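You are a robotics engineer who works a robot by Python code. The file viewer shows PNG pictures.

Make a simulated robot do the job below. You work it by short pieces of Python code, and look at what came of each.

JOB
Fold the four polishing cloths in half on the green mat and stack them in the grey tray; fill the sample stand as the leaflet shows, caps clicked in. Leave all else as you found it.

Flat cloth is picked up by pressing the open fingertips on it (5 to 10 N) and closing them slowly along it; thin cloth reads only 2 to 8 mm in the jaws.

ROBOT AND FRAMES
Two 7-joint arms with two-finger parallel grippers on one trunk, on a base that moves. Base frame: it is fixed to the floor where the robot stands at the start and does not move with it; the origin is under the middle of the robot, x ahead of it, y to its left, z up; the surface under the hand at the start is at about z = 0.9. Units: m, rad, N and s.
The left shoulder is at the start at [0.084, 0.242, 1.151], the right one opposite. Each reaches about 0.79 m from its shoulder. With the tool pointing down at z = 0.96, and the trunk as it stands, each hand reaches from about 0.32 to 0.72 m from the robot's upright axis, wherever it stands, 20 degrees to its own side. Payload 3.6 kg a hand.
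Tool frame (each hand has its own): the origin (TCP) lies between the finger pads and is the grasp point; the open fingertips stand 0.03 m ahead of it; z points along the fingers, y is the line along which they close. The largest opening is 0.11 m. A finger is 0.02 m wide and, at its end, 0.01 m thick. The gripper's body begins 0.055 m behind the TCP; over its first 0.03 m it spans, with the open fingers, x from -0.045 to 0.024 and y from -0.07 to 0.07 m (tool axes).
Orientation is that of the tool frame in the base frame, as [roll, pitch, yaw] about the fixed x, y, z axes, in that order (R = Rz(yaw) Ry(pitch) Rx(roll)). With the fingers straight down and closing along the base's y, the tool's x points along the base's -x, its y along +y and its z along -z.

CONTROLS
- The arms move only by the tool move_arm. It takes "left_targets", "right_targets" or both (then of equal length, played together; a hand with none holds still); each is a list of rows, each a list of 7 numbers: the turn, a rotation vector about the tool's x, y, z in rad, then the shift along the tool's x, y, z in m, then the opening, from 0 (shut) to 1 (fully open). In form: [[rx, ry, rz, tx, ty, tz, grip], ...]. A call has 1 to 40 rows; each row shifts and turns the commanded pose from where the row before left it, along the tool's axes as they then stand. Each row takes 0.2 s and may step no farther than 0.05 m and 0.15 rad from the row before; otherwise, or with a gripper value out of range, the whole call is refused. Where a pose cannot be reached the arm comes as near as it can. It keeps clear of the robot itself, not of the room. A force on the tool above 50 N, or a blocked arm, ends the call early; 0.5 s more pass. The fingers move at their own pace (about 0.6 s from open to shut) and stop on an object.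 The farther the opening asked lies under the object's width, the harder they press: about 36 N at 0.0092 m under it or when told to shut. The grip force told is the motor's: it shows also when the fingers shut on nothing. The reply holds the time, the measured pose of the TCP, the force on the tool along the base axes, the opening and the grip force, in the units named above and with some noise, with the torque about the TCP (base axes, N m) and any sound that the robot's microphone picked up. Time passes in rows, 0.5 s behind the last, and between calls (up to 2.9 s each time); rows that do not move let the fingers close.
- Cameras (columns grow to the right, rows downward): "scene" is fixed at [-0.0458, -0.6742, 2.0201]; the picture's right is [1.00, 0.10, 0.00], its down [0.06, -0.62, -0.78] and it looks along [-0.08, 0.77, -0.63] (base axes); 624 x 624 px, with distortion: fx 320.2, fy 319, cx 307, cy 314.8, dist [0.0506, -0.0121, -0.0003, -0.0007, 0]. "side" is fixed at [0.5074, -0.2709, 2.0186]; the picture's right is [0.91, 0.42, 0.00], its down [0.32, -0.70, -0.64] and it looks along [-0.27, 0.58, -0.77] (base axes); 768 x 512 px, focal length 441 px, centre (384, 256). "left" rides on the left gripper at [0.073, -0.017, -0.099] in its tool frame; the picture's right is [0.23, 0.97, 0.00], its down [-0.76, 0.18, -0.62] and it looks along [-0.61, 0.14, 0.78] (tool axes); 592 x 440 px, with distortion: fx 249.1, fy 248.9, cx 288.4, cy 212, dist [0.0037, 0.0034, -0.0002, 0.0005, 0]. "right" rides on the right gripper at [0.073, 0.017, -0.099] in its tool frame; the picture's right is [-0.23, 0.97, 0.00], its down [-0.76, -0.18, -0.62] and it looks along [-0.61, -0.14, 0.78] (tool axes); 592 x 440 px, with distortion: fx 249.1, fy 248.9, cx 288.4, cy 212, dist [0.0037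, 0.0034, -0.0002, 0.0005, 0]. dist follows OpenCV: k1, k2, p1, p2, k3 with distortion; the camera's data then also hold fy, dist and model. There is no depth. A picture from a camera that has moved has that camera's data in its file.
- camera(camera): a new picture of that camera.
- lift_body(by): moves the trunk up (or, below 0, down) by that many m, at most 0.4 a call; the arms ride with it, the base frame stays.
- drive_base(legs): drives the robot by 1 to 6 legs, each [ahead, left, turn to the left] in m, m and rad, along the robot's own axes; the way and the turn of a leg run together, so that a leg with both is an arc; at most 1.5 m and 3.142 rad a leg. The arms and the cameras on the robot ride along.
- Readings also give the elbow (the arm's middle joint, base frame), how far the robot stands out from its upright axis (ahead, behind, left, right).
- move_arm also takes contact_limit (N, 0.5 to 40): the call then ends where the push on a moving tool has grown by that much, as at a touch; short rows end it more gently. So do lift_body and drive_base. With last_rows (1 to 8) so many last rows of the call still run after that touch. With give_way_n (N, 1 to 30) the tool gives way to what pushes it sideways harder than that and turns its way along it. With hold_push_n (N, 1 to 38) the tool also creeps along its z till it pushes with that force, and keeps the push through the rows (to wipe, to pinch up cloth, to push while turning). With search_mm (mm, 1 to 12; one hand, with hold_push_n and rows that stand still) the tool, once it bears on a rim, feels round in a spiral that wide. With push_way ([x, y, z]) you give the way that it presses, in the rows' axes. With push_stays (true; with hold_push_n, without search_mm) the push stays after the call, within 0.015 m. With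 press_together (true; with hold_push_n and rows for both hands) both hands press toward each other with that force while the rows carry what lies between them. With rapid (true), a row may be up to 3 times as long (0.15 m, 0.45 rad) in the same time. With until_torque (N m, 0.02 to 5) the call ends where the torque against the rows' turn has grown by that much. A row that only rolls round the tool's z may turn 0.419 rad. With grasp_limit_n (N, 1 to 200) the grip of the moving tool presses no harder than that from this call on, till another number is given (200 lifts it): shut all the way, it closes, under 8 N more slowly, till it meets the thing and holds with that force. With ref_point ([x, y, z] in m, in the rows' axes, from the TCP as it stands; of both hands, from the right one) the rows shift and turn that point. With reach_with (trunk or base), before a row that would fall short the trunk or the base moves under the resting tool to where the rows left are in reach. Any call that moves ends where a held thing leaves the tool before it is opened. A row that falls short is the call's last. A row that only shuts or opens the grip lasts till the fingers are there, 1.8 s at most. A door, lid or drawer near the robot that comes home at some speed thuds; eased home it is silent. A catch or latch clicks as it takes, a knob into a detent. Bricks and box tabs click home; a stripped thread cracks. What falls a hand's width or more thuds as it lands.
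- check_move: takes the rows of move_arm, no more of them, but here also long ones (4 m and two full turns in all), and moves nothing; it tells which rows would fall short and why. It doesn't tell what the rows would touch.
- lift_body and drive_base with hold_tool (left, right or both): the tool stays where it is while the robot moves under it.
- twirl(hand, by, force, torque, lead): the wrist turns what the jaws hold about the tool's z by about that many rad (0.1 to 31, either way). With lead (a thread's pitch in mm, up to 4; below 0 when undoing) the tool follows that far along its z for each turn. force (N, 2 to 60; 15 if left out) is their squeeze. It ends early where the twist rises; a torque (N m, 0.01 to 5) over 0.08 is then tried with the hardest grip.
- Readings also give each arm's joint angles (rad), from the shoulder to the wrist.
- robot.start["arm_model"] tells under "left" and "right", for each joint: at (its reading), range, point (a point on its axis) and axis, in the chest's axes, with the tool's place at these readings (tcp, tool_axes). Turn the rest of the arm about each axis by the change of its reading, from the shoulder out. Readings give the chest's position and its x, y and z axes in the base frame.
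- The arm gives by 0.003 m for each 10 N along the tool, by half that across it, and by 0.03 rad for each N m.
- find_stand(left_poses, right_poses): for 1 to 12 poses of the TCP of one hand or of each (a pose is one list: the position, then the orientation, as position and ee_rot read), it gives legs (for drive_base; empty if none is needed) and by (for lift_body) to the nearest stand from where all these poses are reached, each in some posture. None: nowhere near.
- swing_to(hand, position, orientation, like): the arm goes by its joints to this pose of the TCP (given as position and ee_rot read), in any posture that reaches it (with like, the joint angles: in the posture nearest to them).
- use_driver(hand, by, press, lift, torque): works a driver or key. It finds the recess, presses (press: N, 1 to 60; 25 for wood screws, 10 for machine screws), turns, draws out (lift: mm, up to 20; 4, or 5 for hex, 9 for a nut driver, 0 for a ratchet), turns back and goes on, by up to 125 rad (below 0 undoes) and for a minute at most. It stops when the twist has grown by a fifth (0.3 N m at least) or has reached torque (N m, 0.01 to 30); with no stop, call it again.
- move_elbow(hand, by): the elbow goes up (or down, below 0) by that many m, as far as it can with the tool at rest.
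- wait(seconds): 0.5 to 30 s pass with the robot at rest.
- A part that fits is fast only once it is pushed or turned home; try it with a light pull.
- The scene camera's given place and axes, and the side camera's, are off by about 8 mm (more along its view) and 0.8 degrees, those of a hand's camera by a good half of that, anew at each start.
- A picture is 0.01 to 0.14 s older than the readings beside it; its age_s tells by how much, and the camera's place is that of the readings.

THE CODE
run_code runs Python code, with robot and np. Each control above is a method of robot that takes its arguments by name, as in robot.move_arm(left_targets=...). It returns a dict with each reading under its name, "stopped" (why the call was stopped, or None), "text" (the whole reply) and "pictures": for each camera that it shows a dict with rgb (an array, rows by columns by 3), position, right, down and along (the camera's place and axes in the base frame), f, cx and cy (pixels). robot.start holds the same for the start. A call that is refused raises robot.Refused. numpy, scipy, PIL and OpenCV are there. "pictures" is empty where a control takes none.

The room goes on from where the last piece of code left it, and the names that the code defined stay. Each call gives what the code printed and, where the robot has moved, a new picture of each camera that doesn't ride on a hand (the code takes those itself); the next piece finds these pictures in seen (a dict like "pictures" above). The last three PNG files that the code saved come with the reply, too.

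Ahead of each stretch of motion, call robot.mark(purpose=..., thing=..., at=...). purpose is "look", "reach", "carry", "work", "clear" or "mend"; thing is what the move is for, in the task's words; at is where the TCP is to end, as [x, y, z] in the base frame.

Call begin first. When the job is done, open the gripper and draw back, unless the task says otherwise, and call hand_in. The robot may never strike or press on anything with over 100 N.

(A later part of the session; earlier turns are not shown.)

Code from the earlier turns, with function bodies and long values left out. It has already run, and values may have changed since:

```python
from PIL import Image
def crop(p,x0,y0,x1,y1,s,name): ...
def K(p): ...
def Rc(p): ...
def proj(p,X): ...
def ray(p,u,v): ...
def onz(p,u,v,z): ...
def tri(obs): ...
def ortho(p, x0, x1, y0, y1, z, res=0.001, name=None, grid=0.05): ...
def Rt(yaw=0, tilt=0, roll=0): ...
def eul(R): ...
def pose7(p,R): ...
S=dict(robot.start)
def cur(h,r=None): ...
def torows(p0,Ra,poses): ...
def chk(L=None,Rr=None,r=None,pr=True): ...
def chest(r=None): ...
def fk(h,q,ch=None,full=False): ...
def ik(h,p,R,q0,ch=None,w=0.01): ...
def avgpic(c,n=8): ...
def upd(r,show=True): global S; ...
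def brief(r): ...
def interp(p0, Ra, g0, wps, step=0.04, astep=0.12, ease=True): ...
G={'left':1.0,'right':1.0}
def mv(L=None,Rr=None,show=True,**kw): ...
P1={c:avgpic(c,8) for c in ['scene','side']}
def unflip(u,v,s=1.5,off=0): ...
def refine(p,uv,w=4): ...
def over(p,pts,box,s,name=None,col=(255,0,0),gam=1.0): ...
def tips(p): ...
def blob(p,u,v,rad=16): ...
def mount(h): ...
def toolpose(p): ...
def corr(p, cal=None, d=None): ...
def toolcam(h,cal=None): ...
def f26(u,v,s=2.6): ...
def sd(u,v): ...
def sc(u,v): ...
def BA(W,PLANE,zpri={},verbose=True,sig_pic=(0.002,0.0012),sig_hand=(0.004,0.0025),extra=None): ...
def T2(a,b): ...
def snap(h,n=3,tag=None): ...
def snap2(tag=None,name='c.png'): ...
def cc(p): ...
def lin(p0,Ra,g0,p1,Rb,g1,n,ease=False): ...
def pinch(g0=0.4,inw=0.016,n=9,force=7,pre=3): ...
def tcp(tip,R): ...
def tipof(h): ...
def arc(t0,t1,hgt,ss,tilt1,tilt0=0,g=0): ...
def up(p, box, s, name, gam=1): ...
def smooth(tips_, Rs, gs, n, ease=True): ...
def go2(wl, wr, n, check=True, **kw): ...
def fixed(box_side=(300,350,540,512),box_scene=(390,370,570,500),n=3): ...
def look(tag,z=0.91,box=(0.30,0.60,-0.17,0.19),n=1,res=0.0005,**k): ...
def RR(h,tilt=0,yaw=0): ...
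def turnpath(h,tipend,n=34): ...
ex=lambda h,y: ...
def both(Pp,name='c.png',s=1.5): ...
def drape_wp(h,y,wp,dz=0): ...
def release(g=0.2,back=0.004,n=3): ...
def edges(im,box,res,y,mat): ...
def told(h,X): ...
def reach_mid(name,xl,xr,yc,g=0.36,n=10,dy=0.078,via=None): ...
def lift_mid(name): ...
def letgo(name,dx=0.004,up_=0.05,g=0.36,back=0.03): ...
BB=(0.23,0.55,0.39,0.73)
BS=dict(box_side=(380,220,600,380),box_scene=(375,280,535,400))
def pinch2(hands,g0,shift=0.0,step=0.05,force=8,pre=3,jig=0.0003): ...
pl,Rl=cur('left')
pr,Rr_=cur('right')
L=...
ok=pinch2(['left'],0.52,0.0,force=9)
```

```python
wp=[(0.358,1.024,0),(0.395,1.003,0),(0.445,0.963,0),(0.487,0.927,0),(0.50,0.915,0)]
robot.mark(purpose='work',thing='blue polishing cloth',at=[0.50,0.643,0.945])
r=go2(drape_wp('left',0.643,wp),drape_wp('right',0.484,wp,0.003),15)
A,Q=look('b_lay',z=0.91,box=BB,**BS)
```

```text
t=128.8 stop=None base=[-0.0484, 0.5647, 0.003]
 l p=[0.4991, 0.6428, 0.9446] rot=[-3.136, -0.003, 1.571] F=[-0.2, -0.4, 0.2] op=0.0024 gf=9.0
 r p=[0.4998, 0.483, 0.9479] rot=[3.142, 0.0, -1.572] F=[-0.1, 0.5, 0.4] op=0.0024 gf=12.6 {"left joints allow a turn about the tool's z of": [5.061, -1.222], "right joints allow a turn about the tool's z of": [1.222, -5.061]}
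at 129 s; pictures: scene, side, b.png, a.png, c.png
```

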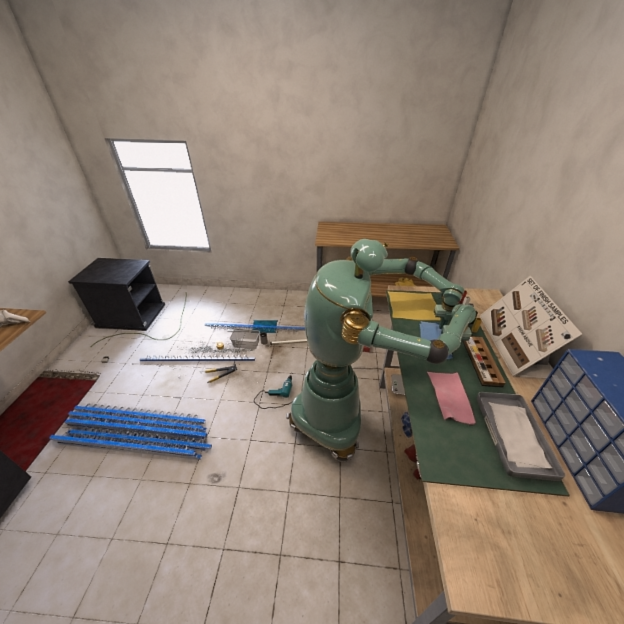

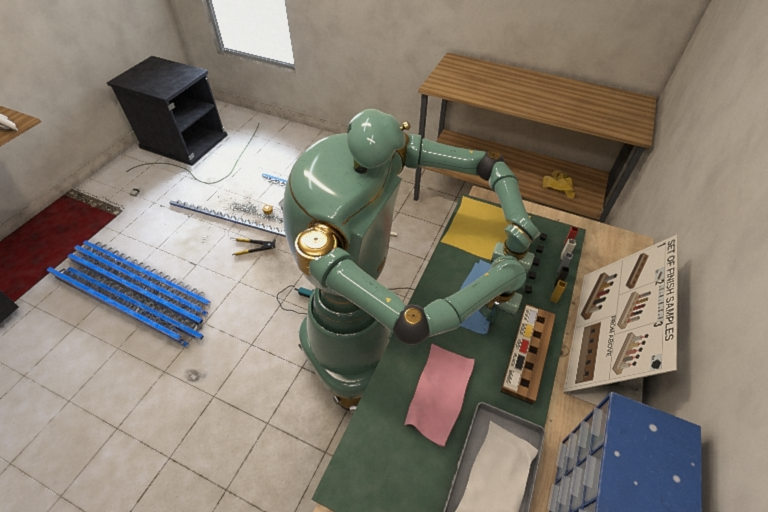

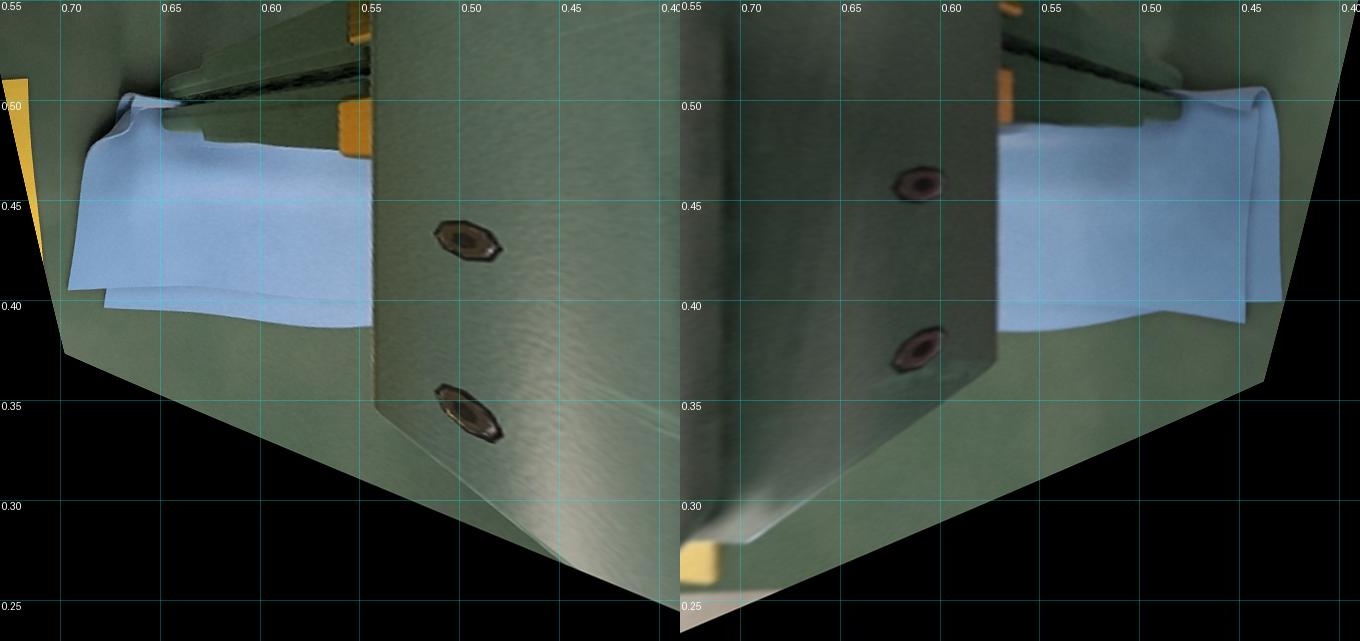

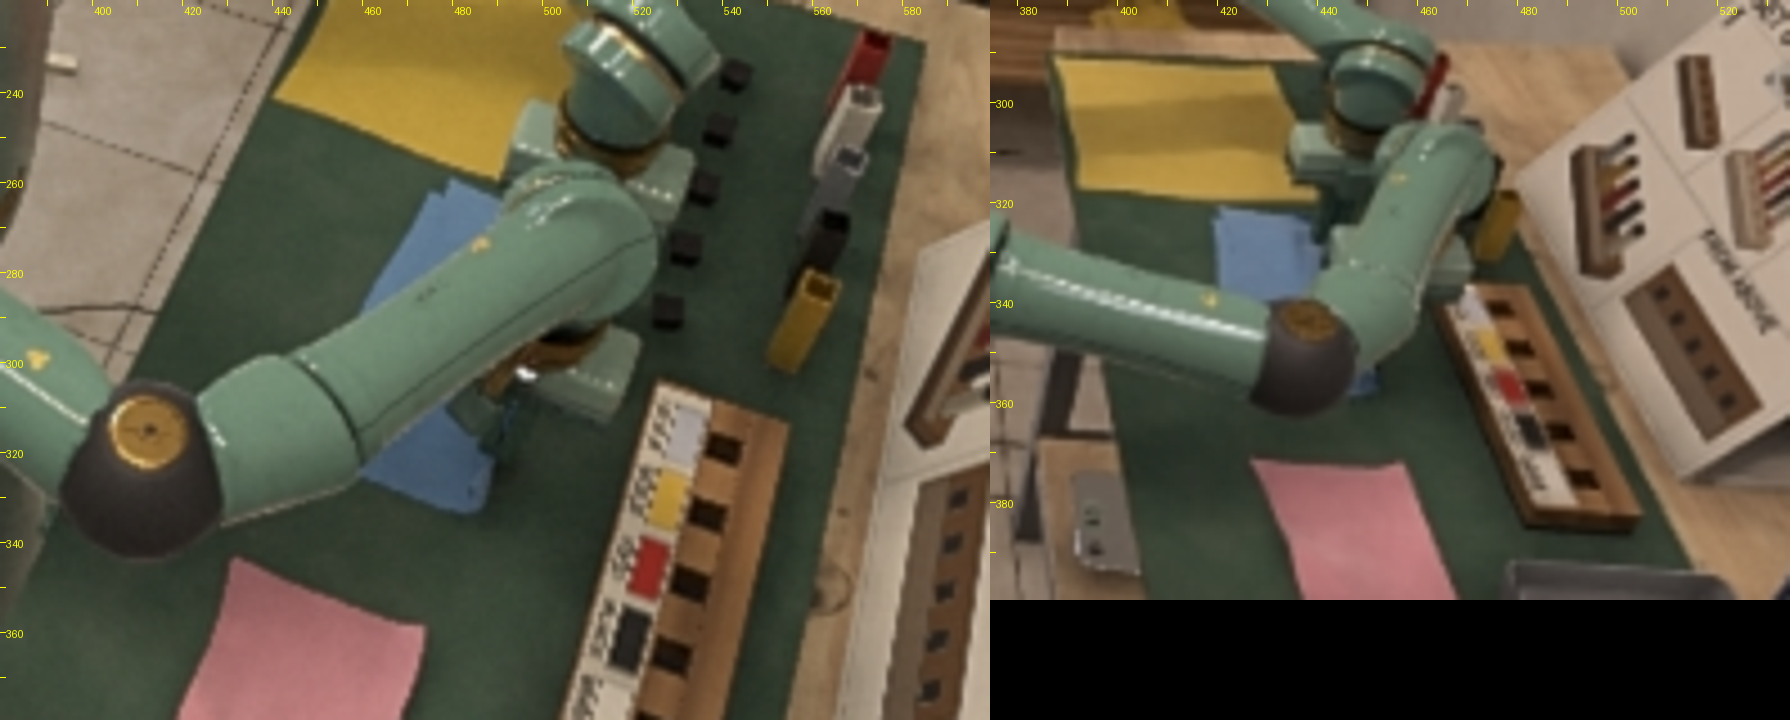

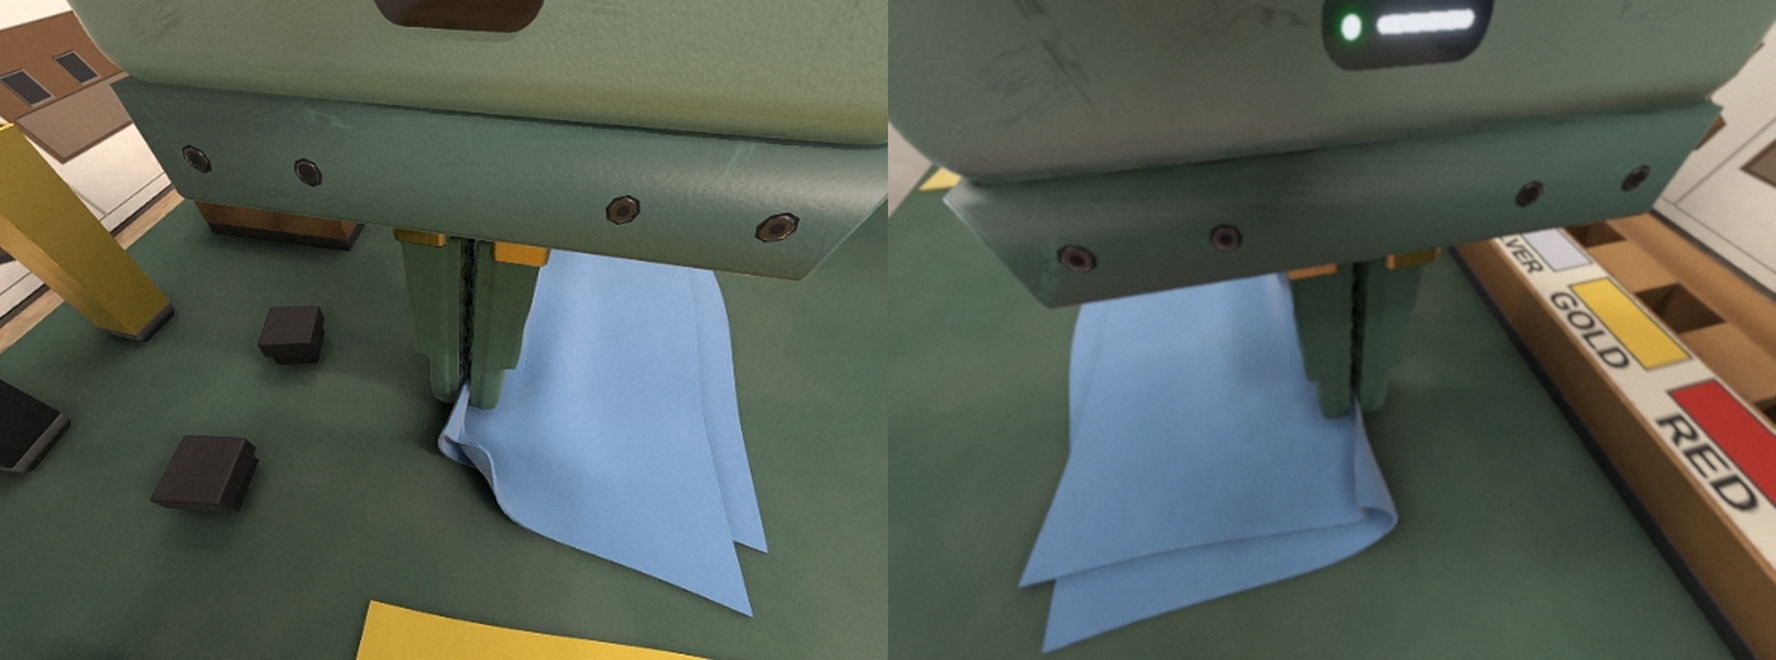

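```python
print(S['t'],S['left_position'],S['right_position'],S['left_opening'])
r=letgo('blue polishing cloth',g=0.5)
A,Q=look('b_rel',z=0.912,box=BB,**BS)
Image.open('b.png').save('d.png')
robot.mark(purpose='reach',thing='yellow polishing cloth',at=[0.382,0.92,0.943])
r=upd(robot.drive_base(legs=[[-0.006,0.277,0]]))
r=reach_mid('yellow polishing cloth',0.382,0.3845,0.841,g=0.5,n=7,dy=0.082)
YB=(0.22,0.54,0.67,1.01)
YS=dict(box_side=(410,160,620,320),box_scene=(365,250,525,370))
A,Q=look('y_pre',z=0.908,box=YB,**YS)
Image.open('d.png').save('a.png')
```

```text
128.8 [0.4991, 0.6428, 0.9446] [0.4998, 0.483, 0.9479] 0.0024
t=131.0 stop=None base=[-0.0484, 0.5647, 0.003]
 l p=[0.4691, 0.6418, 0.9944] rot=[-3.14, -0.002, 1.571] F=[0.0, -0.1, 0.0] op=0.0546 gf=0.1
 r p=[0.4704, 0.4832, 0.9978] rot=[3.14, 0.0, -1.572] F=[-0.2, 0.0, 0.0] op=0.0553 gf=0.1 {"left joints allow a turn about the tool's z of": [5.236, -1.222], "right joints allow a turn about the tool's z of": [1.222, -5.236]}
t=133.2 stop=None base=[-0.0533, 0.844, 0.005]
 l p=[0.4623, 0.9219, 0.9944] rot=[-3.138, -0.003, 1.574] F=[-0.1, -0.2, 0.1] op=0.0546 gf=0.0
 r p=[0.464, 0.7629, 0.9979] rot=[3.14, 0.0, -1.569] F=[-0.4, -0.1, -0.2] op=0.0553 gf=0.0 
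t=135.0 stop=None base=[-0.0533, 0.8441, 0.005]
 l p=[0.3831, 0.9258, 0.9427] rot=[3.141, -0.002, 1.574] F=[0.1, -0.1, 0.1] op=0.0546 gf=0.1
 r p=[0.3826, 0.7579, 0.9464] rot=[3.14, 0.002, -1.569] F=[-0.2, 0.1, 0.0] op=0.0553 gf=0.1 {"left joints allow a turn about the tool's z of": [5.585, -1.047], "right joints allow a turn about the tool's z of": [1.047, -5.585]}
at 135 s; pictures: scene, side, b.png, c.png, a.png
```

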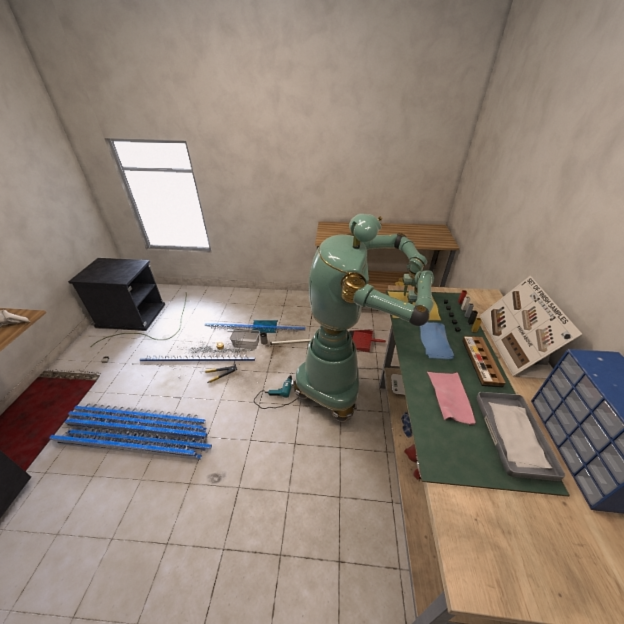

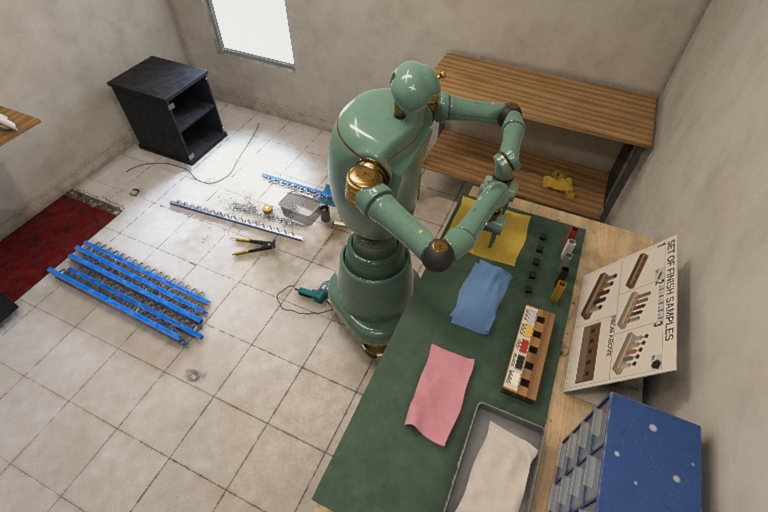

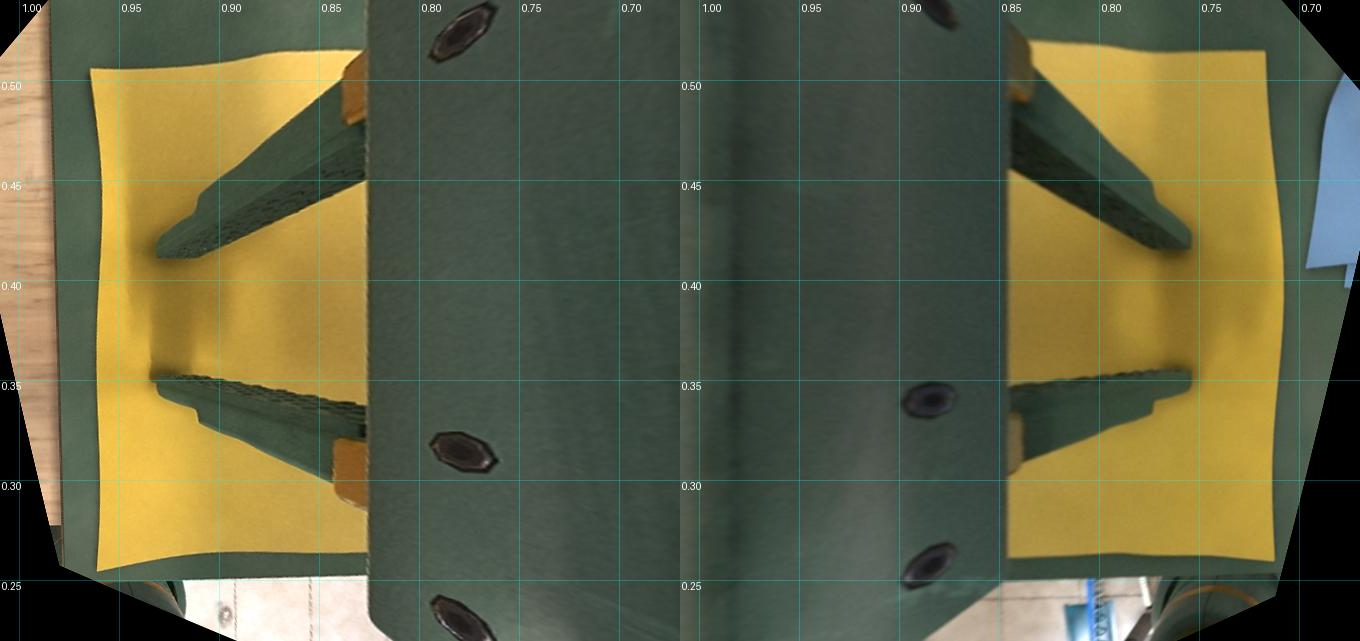

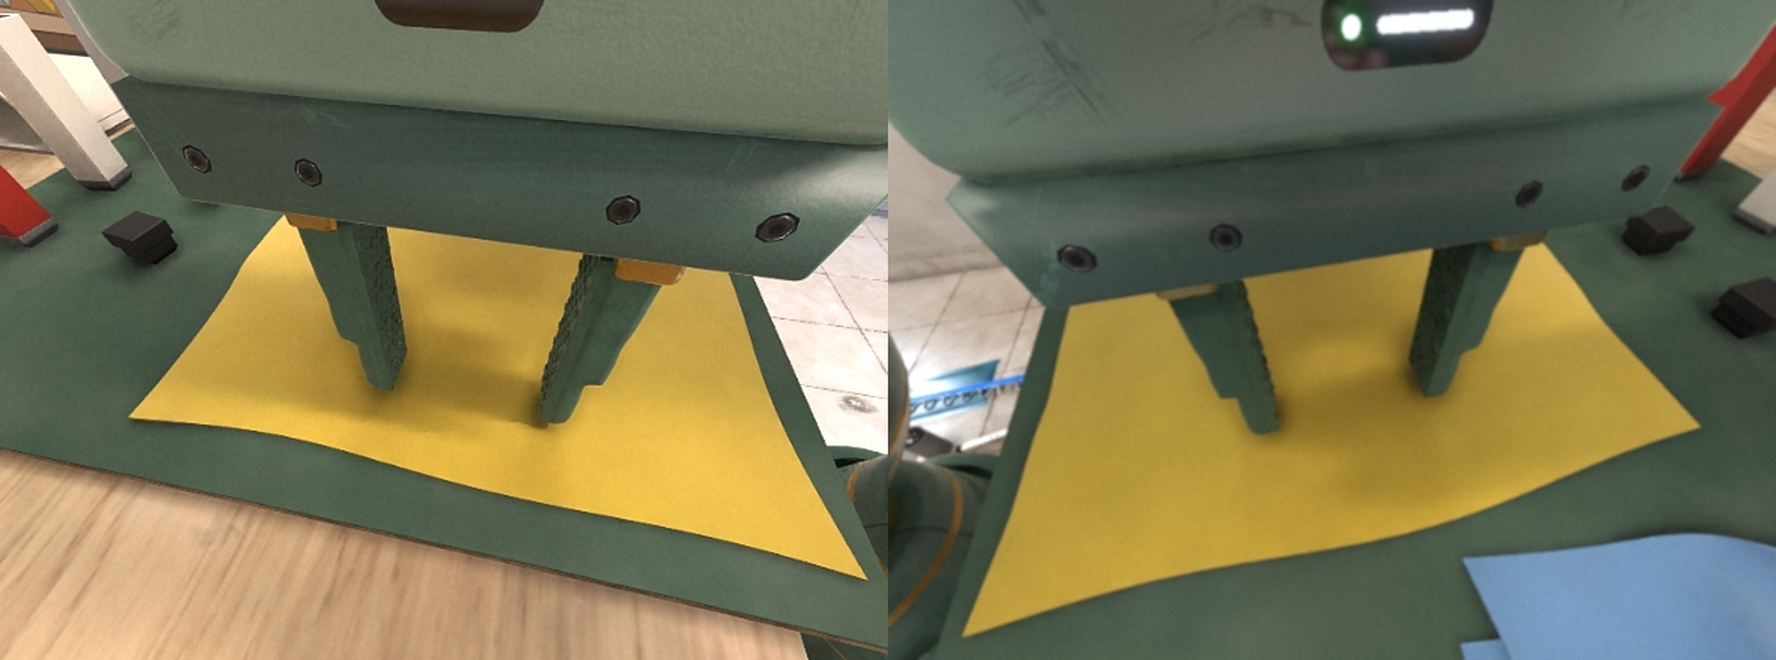

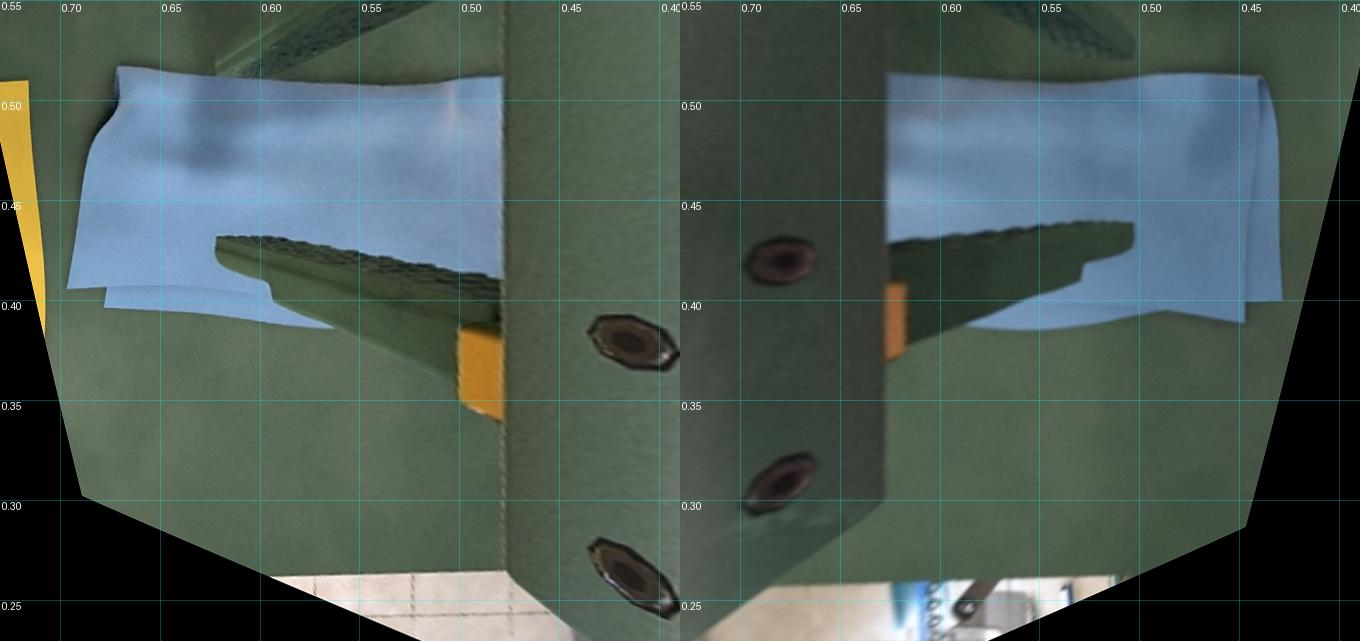

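```python
robot.mark(purpose='work',thing='yellow polishing cloth',at=[0.394,0.926,0.938])
ok=pinch2(['left','right'],0.5,0.012,step=0.05,force=9); print(ok)
A,Q=look('y_pinch',z=0.91,box=YB,**YS)
cs=corr(Q['scene']); print(onz(cs,290,378,0.03),onz(cs,270,393,0.03))
Image.fromarray(np.hstack([np.array(over(P1['scene'],[],(240,340,380,430),5)),np.array(over(Q['scene'],[],(240,340,380,430),5))])).save('a.png')
```

```text
t=137.9 stop=None base=[-0.0533, 0.8441, 0.005]
 l p=[0.3915, 0.9253, 0.937] rot=[-3.136, 0.0, 1.571] F=[-5.2, 0.3, 9.9] op=0.0024 gf=18.5
 r p=[0.3925, 0.758, 0.9405] rot=[3.138, -0.002, -1.565] F=[-6.0, 0.5, 7.7] op=0.0032 gf=6.7 {'left_mean force': [-4.79, 0.08, 8.86], 'right_mean force': [-6.5, 0.87, 8.41], "left joints allow a turn about the tool's z of": [5.585, -1.047], "right joints allow a turn about the tool's z of": [1.047, -5.585]}
False
[-0.37843315  0.95461269  0.03      ] [-0.50656537  0.7958103   0.03      ]
at 138 s; pictures: scene, side, b.png, c.png, a.png
```

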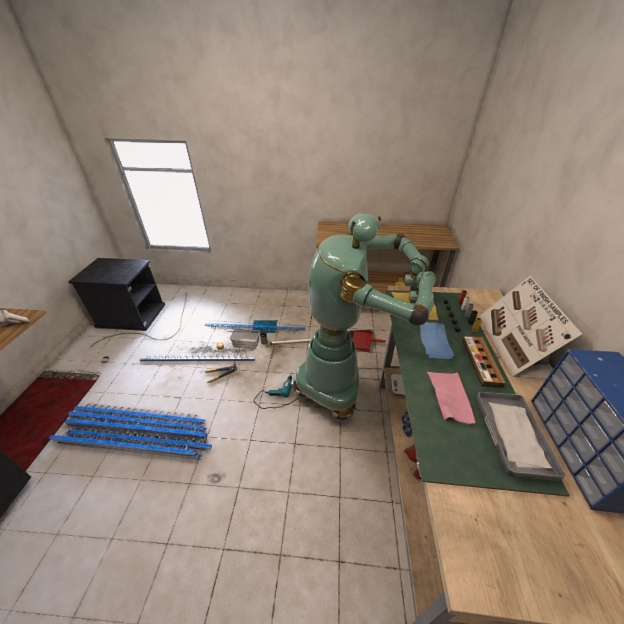

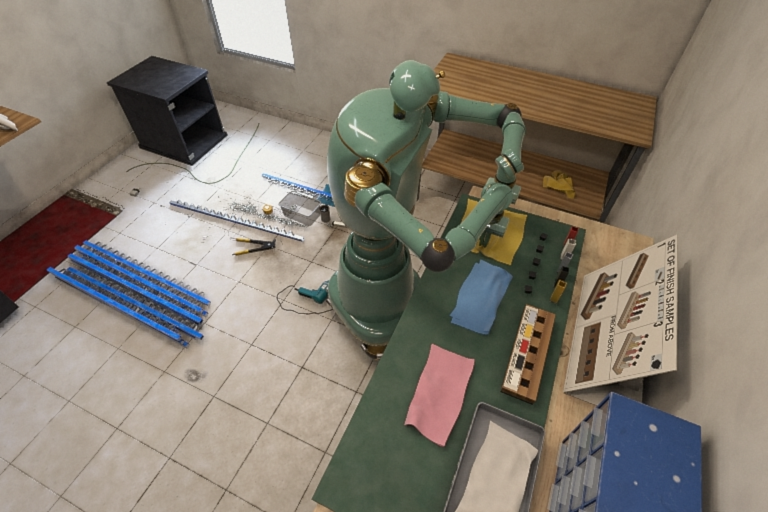

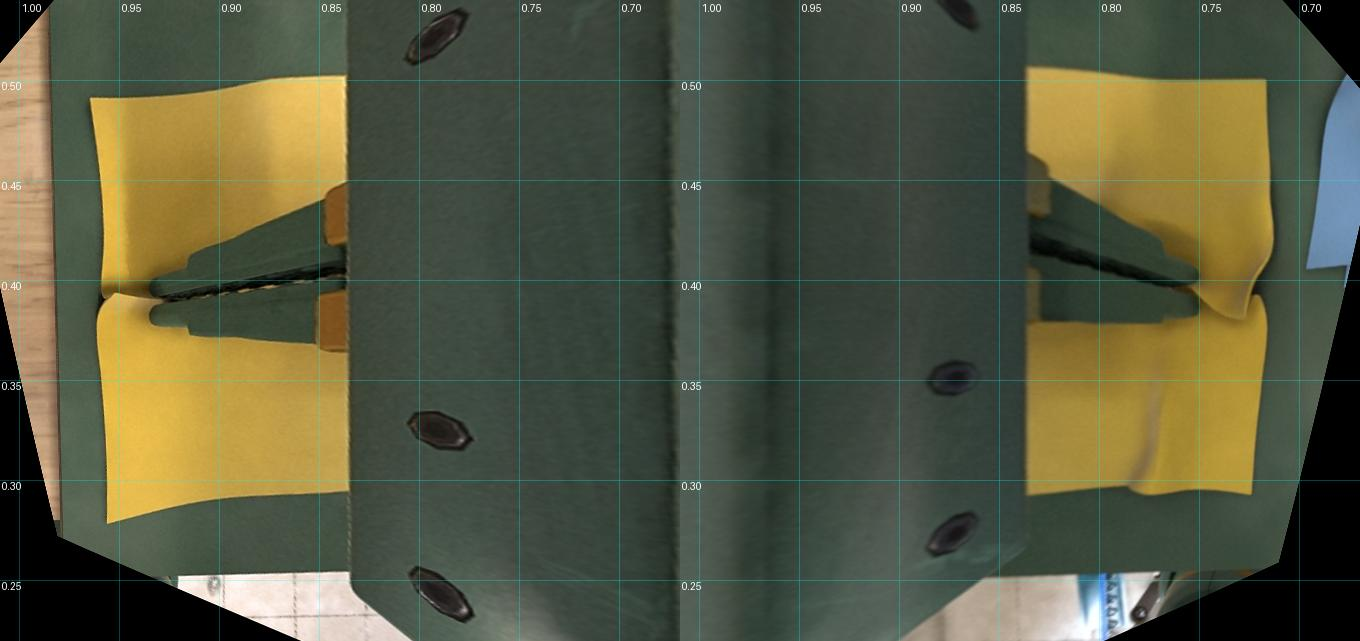

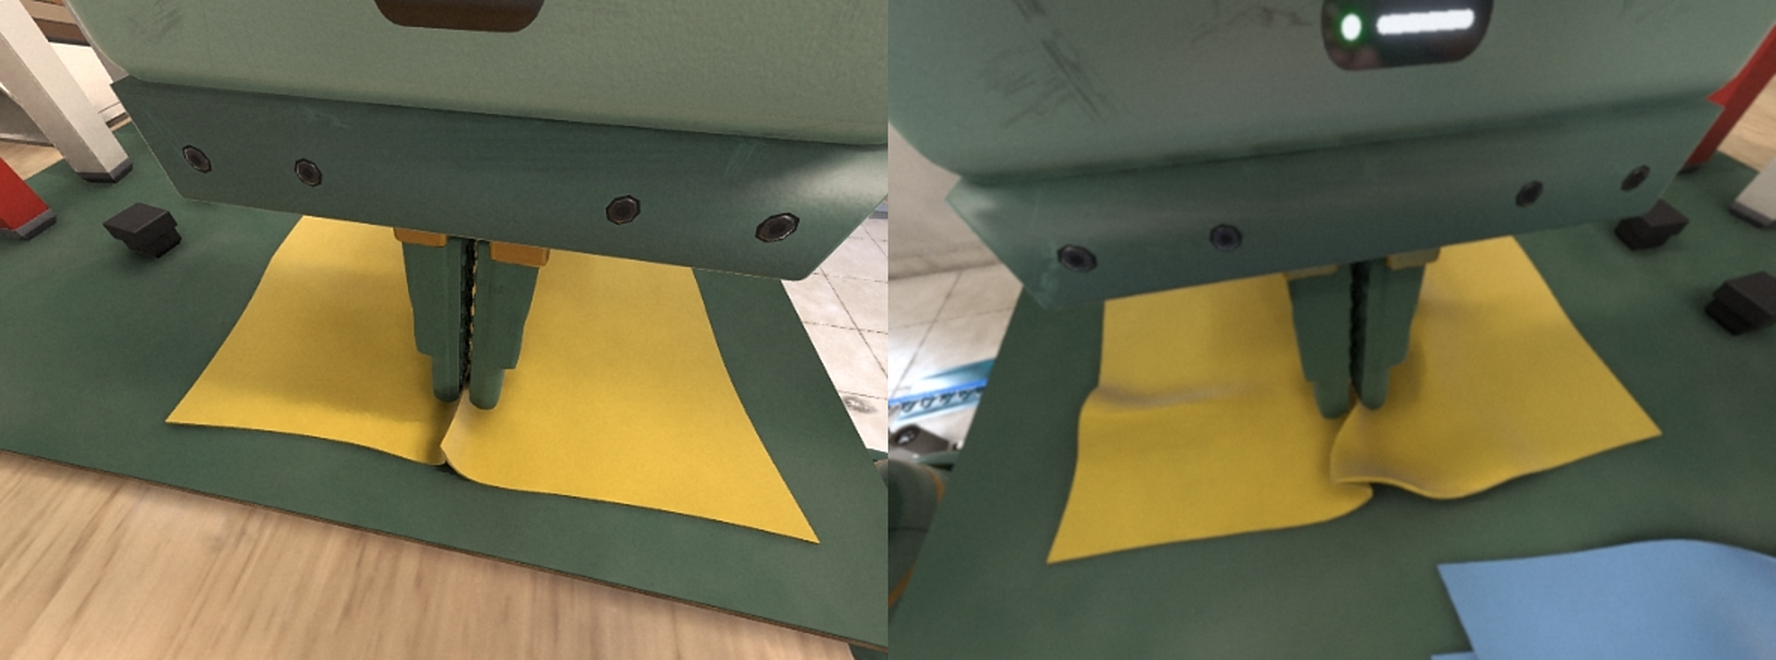

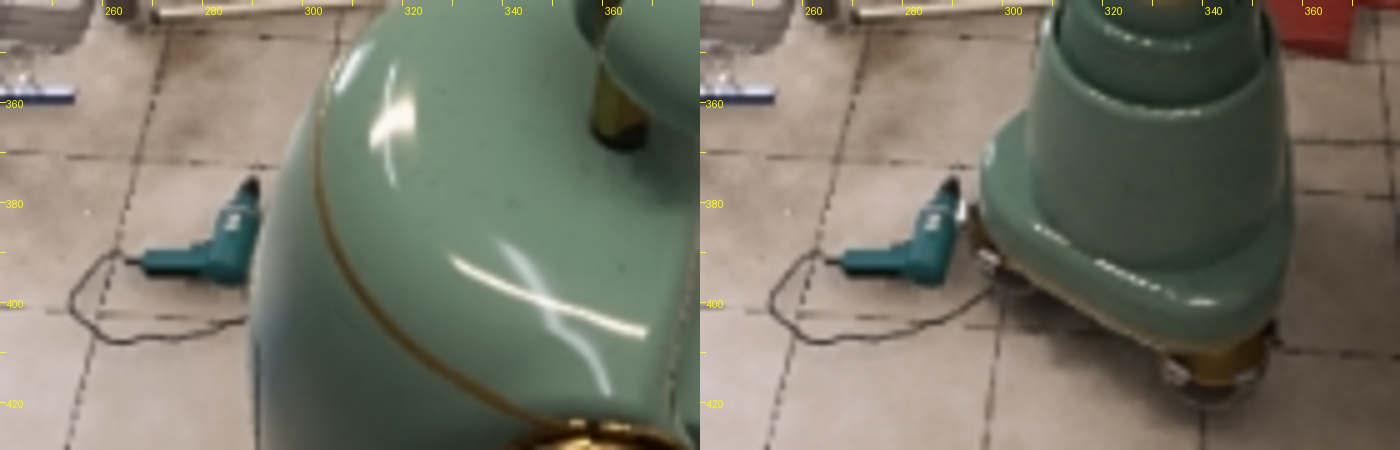

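```python
robot.mark(purpose='work',thing='yellow polishing cloth',at=[0.345,0.925,1.078])
r=go2([([0.3905,0.9248,0.93],RR('left'),0)],[([0.3915,0.7585,0.933],RR('right'),0)],3)
ok=all(0.0012<S[h+'_opening']<0.0035 and S[h+'_grip_force']>2 for h in('left','right')); print(ok)
if ok: r=go2([([0.38,0.9248,0.99],RR('left'),0),([0.345,0.9248,1.046],RR('left'),0)],[([0.381,0.7585,0.993],RR('right'),0),([0.346,0.7585,1.049],RR('right'),0)],8)
A,Q=look('y_hang',z=0.93,box=YB,**YS)
```

```text
t=139.0 stop=None base=[-0.0532, 0.8441, 0.005]
 l p=[0.3941, 0.9248, 0.9563] rot=[3.133, -0.001, 1.571] F=[0.1, -0.3, 0.1] op=0.0024 gf=18.7
 r p=[0.3939, 0.7578, 0.9592] rot=[-3.136, 0.0, -1.574] F=[-0.2, 0.6, 0.0] op=0.0024 gf=3.7 {"left joints allow a turn about the tool's z of": [5.411, -1.047], "right joints allow a turn about the tool's z of": [1.047, -5.411]}
True
t=141.1 stop=None base=[-0.0533, 0.8441, 0.005]
 l p=[0.3448, 0.9254, 1.0756] rot=[3.141, 0.002, 1.571] F=[0.0, -0.1, -0.1] op=0.0024 gf=17.8
 r p=[0.3467, 0.7591, 1.079] rot=[3.14, -0.005, -1.574] F=[-0.3, 0.5, -0.2] op=0.0024 gf=4.0 {"left joints allow a turn about the tool's z of": [5.411, -1.047], "right joints allow a turn about the tool's z of": [1.047, -5.411]}
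at 142 s; pictures: scene, side, b.png, a.png, c.png
```

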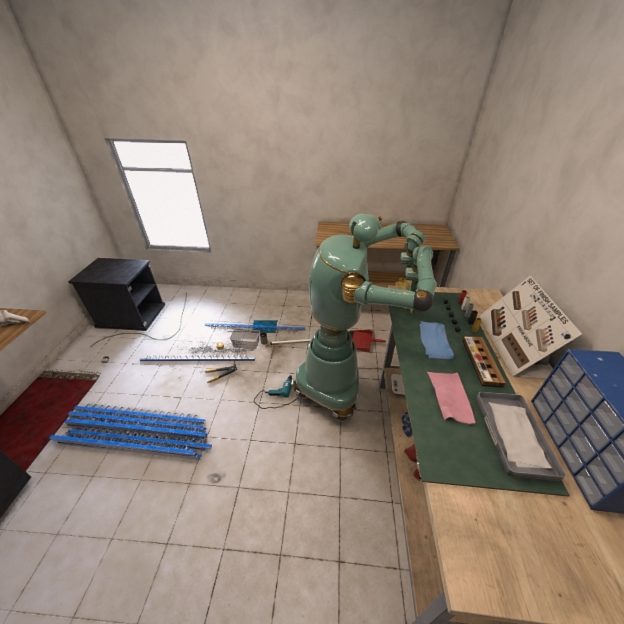

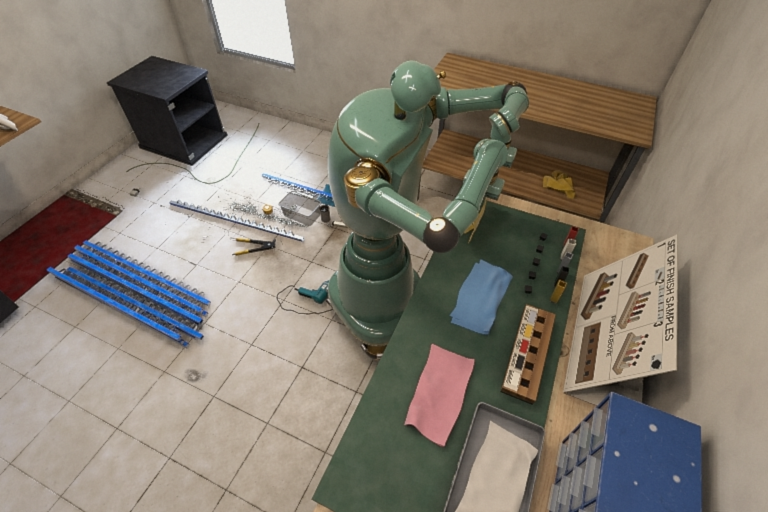

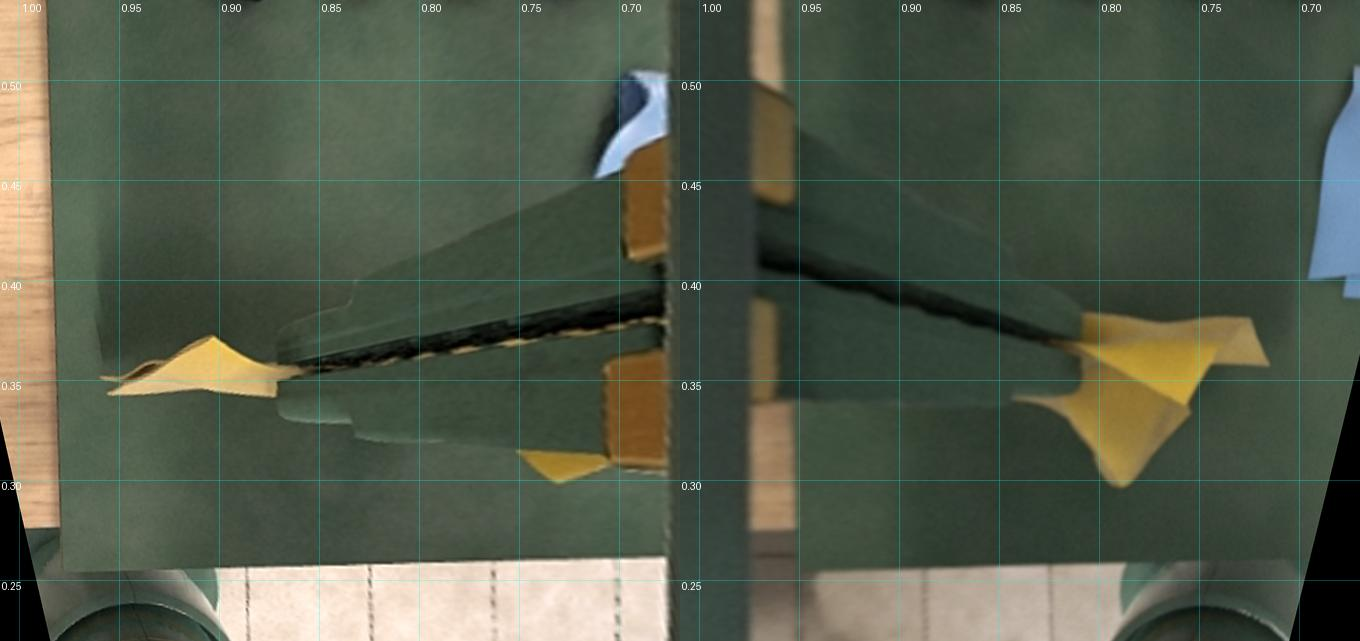

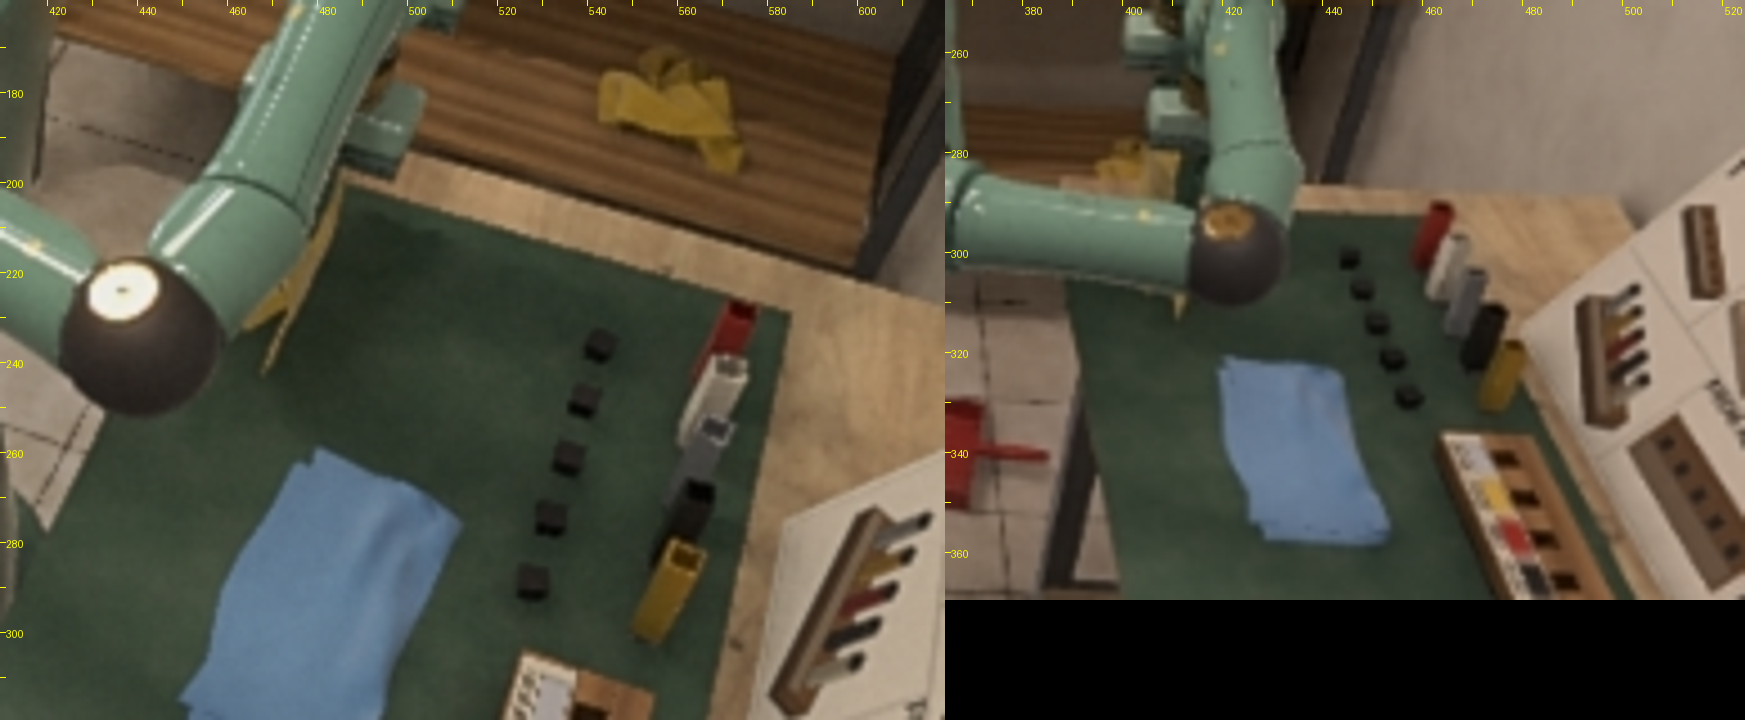

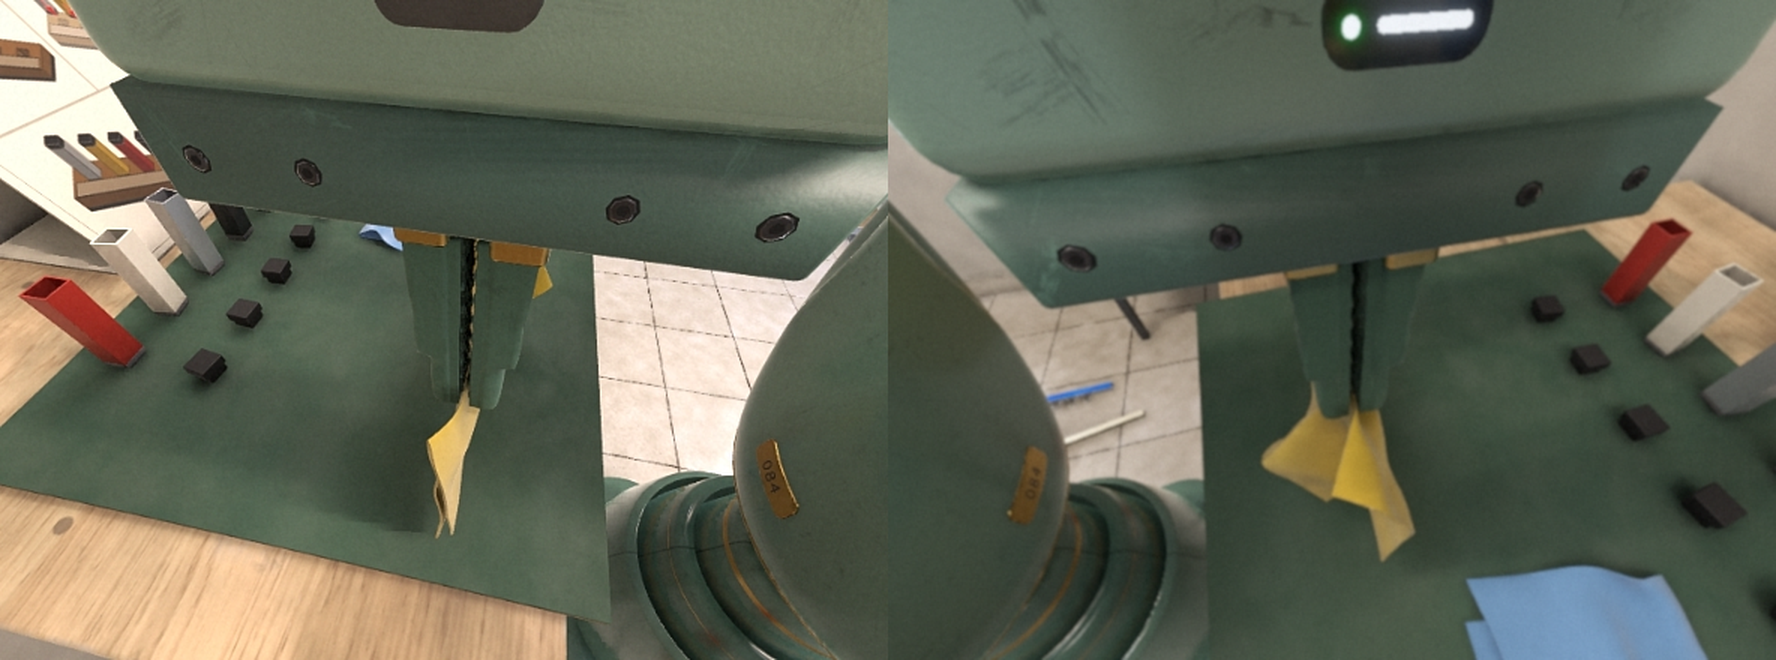

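```python
wp=[(0.352,1.021,0),(0.389,1.0,0),(0.439,0.961,0),(0.480,0.927,0),(0.493,0.915,0)]
robot.mark(purpose='work',thing='yellow polishing cloth',at=[0.493,0.925,0.945])
r=go2(drape_wp('left',0.925,wp),drape_wp('right',0.7588,wp,0.003),15)
A,Q=look('y_lay',z=0.91,box=YB,**YS)
```

```text
t=145.3 stop=None base=[-0.0533, 0.8441, 0.005]
 l p=[0.4929, 0.9249, 0.9441] rot=[-3.14, 0.0, 1.571] F=[-0.1, -0.1, 0.2] op=0.0024 gf=17.9
 r p=[0.4924, 0.7591, 0.9479] rot=[3.142, 0.009, -1.574] F=[-0.1, 0.7, 0.4] op=0.0024 gf=4.5 {"left joints allow a turn about the tool's z of": [5.061, -1.222], "right joints allow a turn about the tool's z of": [1.222, -5.061]}
at 145 s; pictures: scene, side, b.png, a.png, c.png
```

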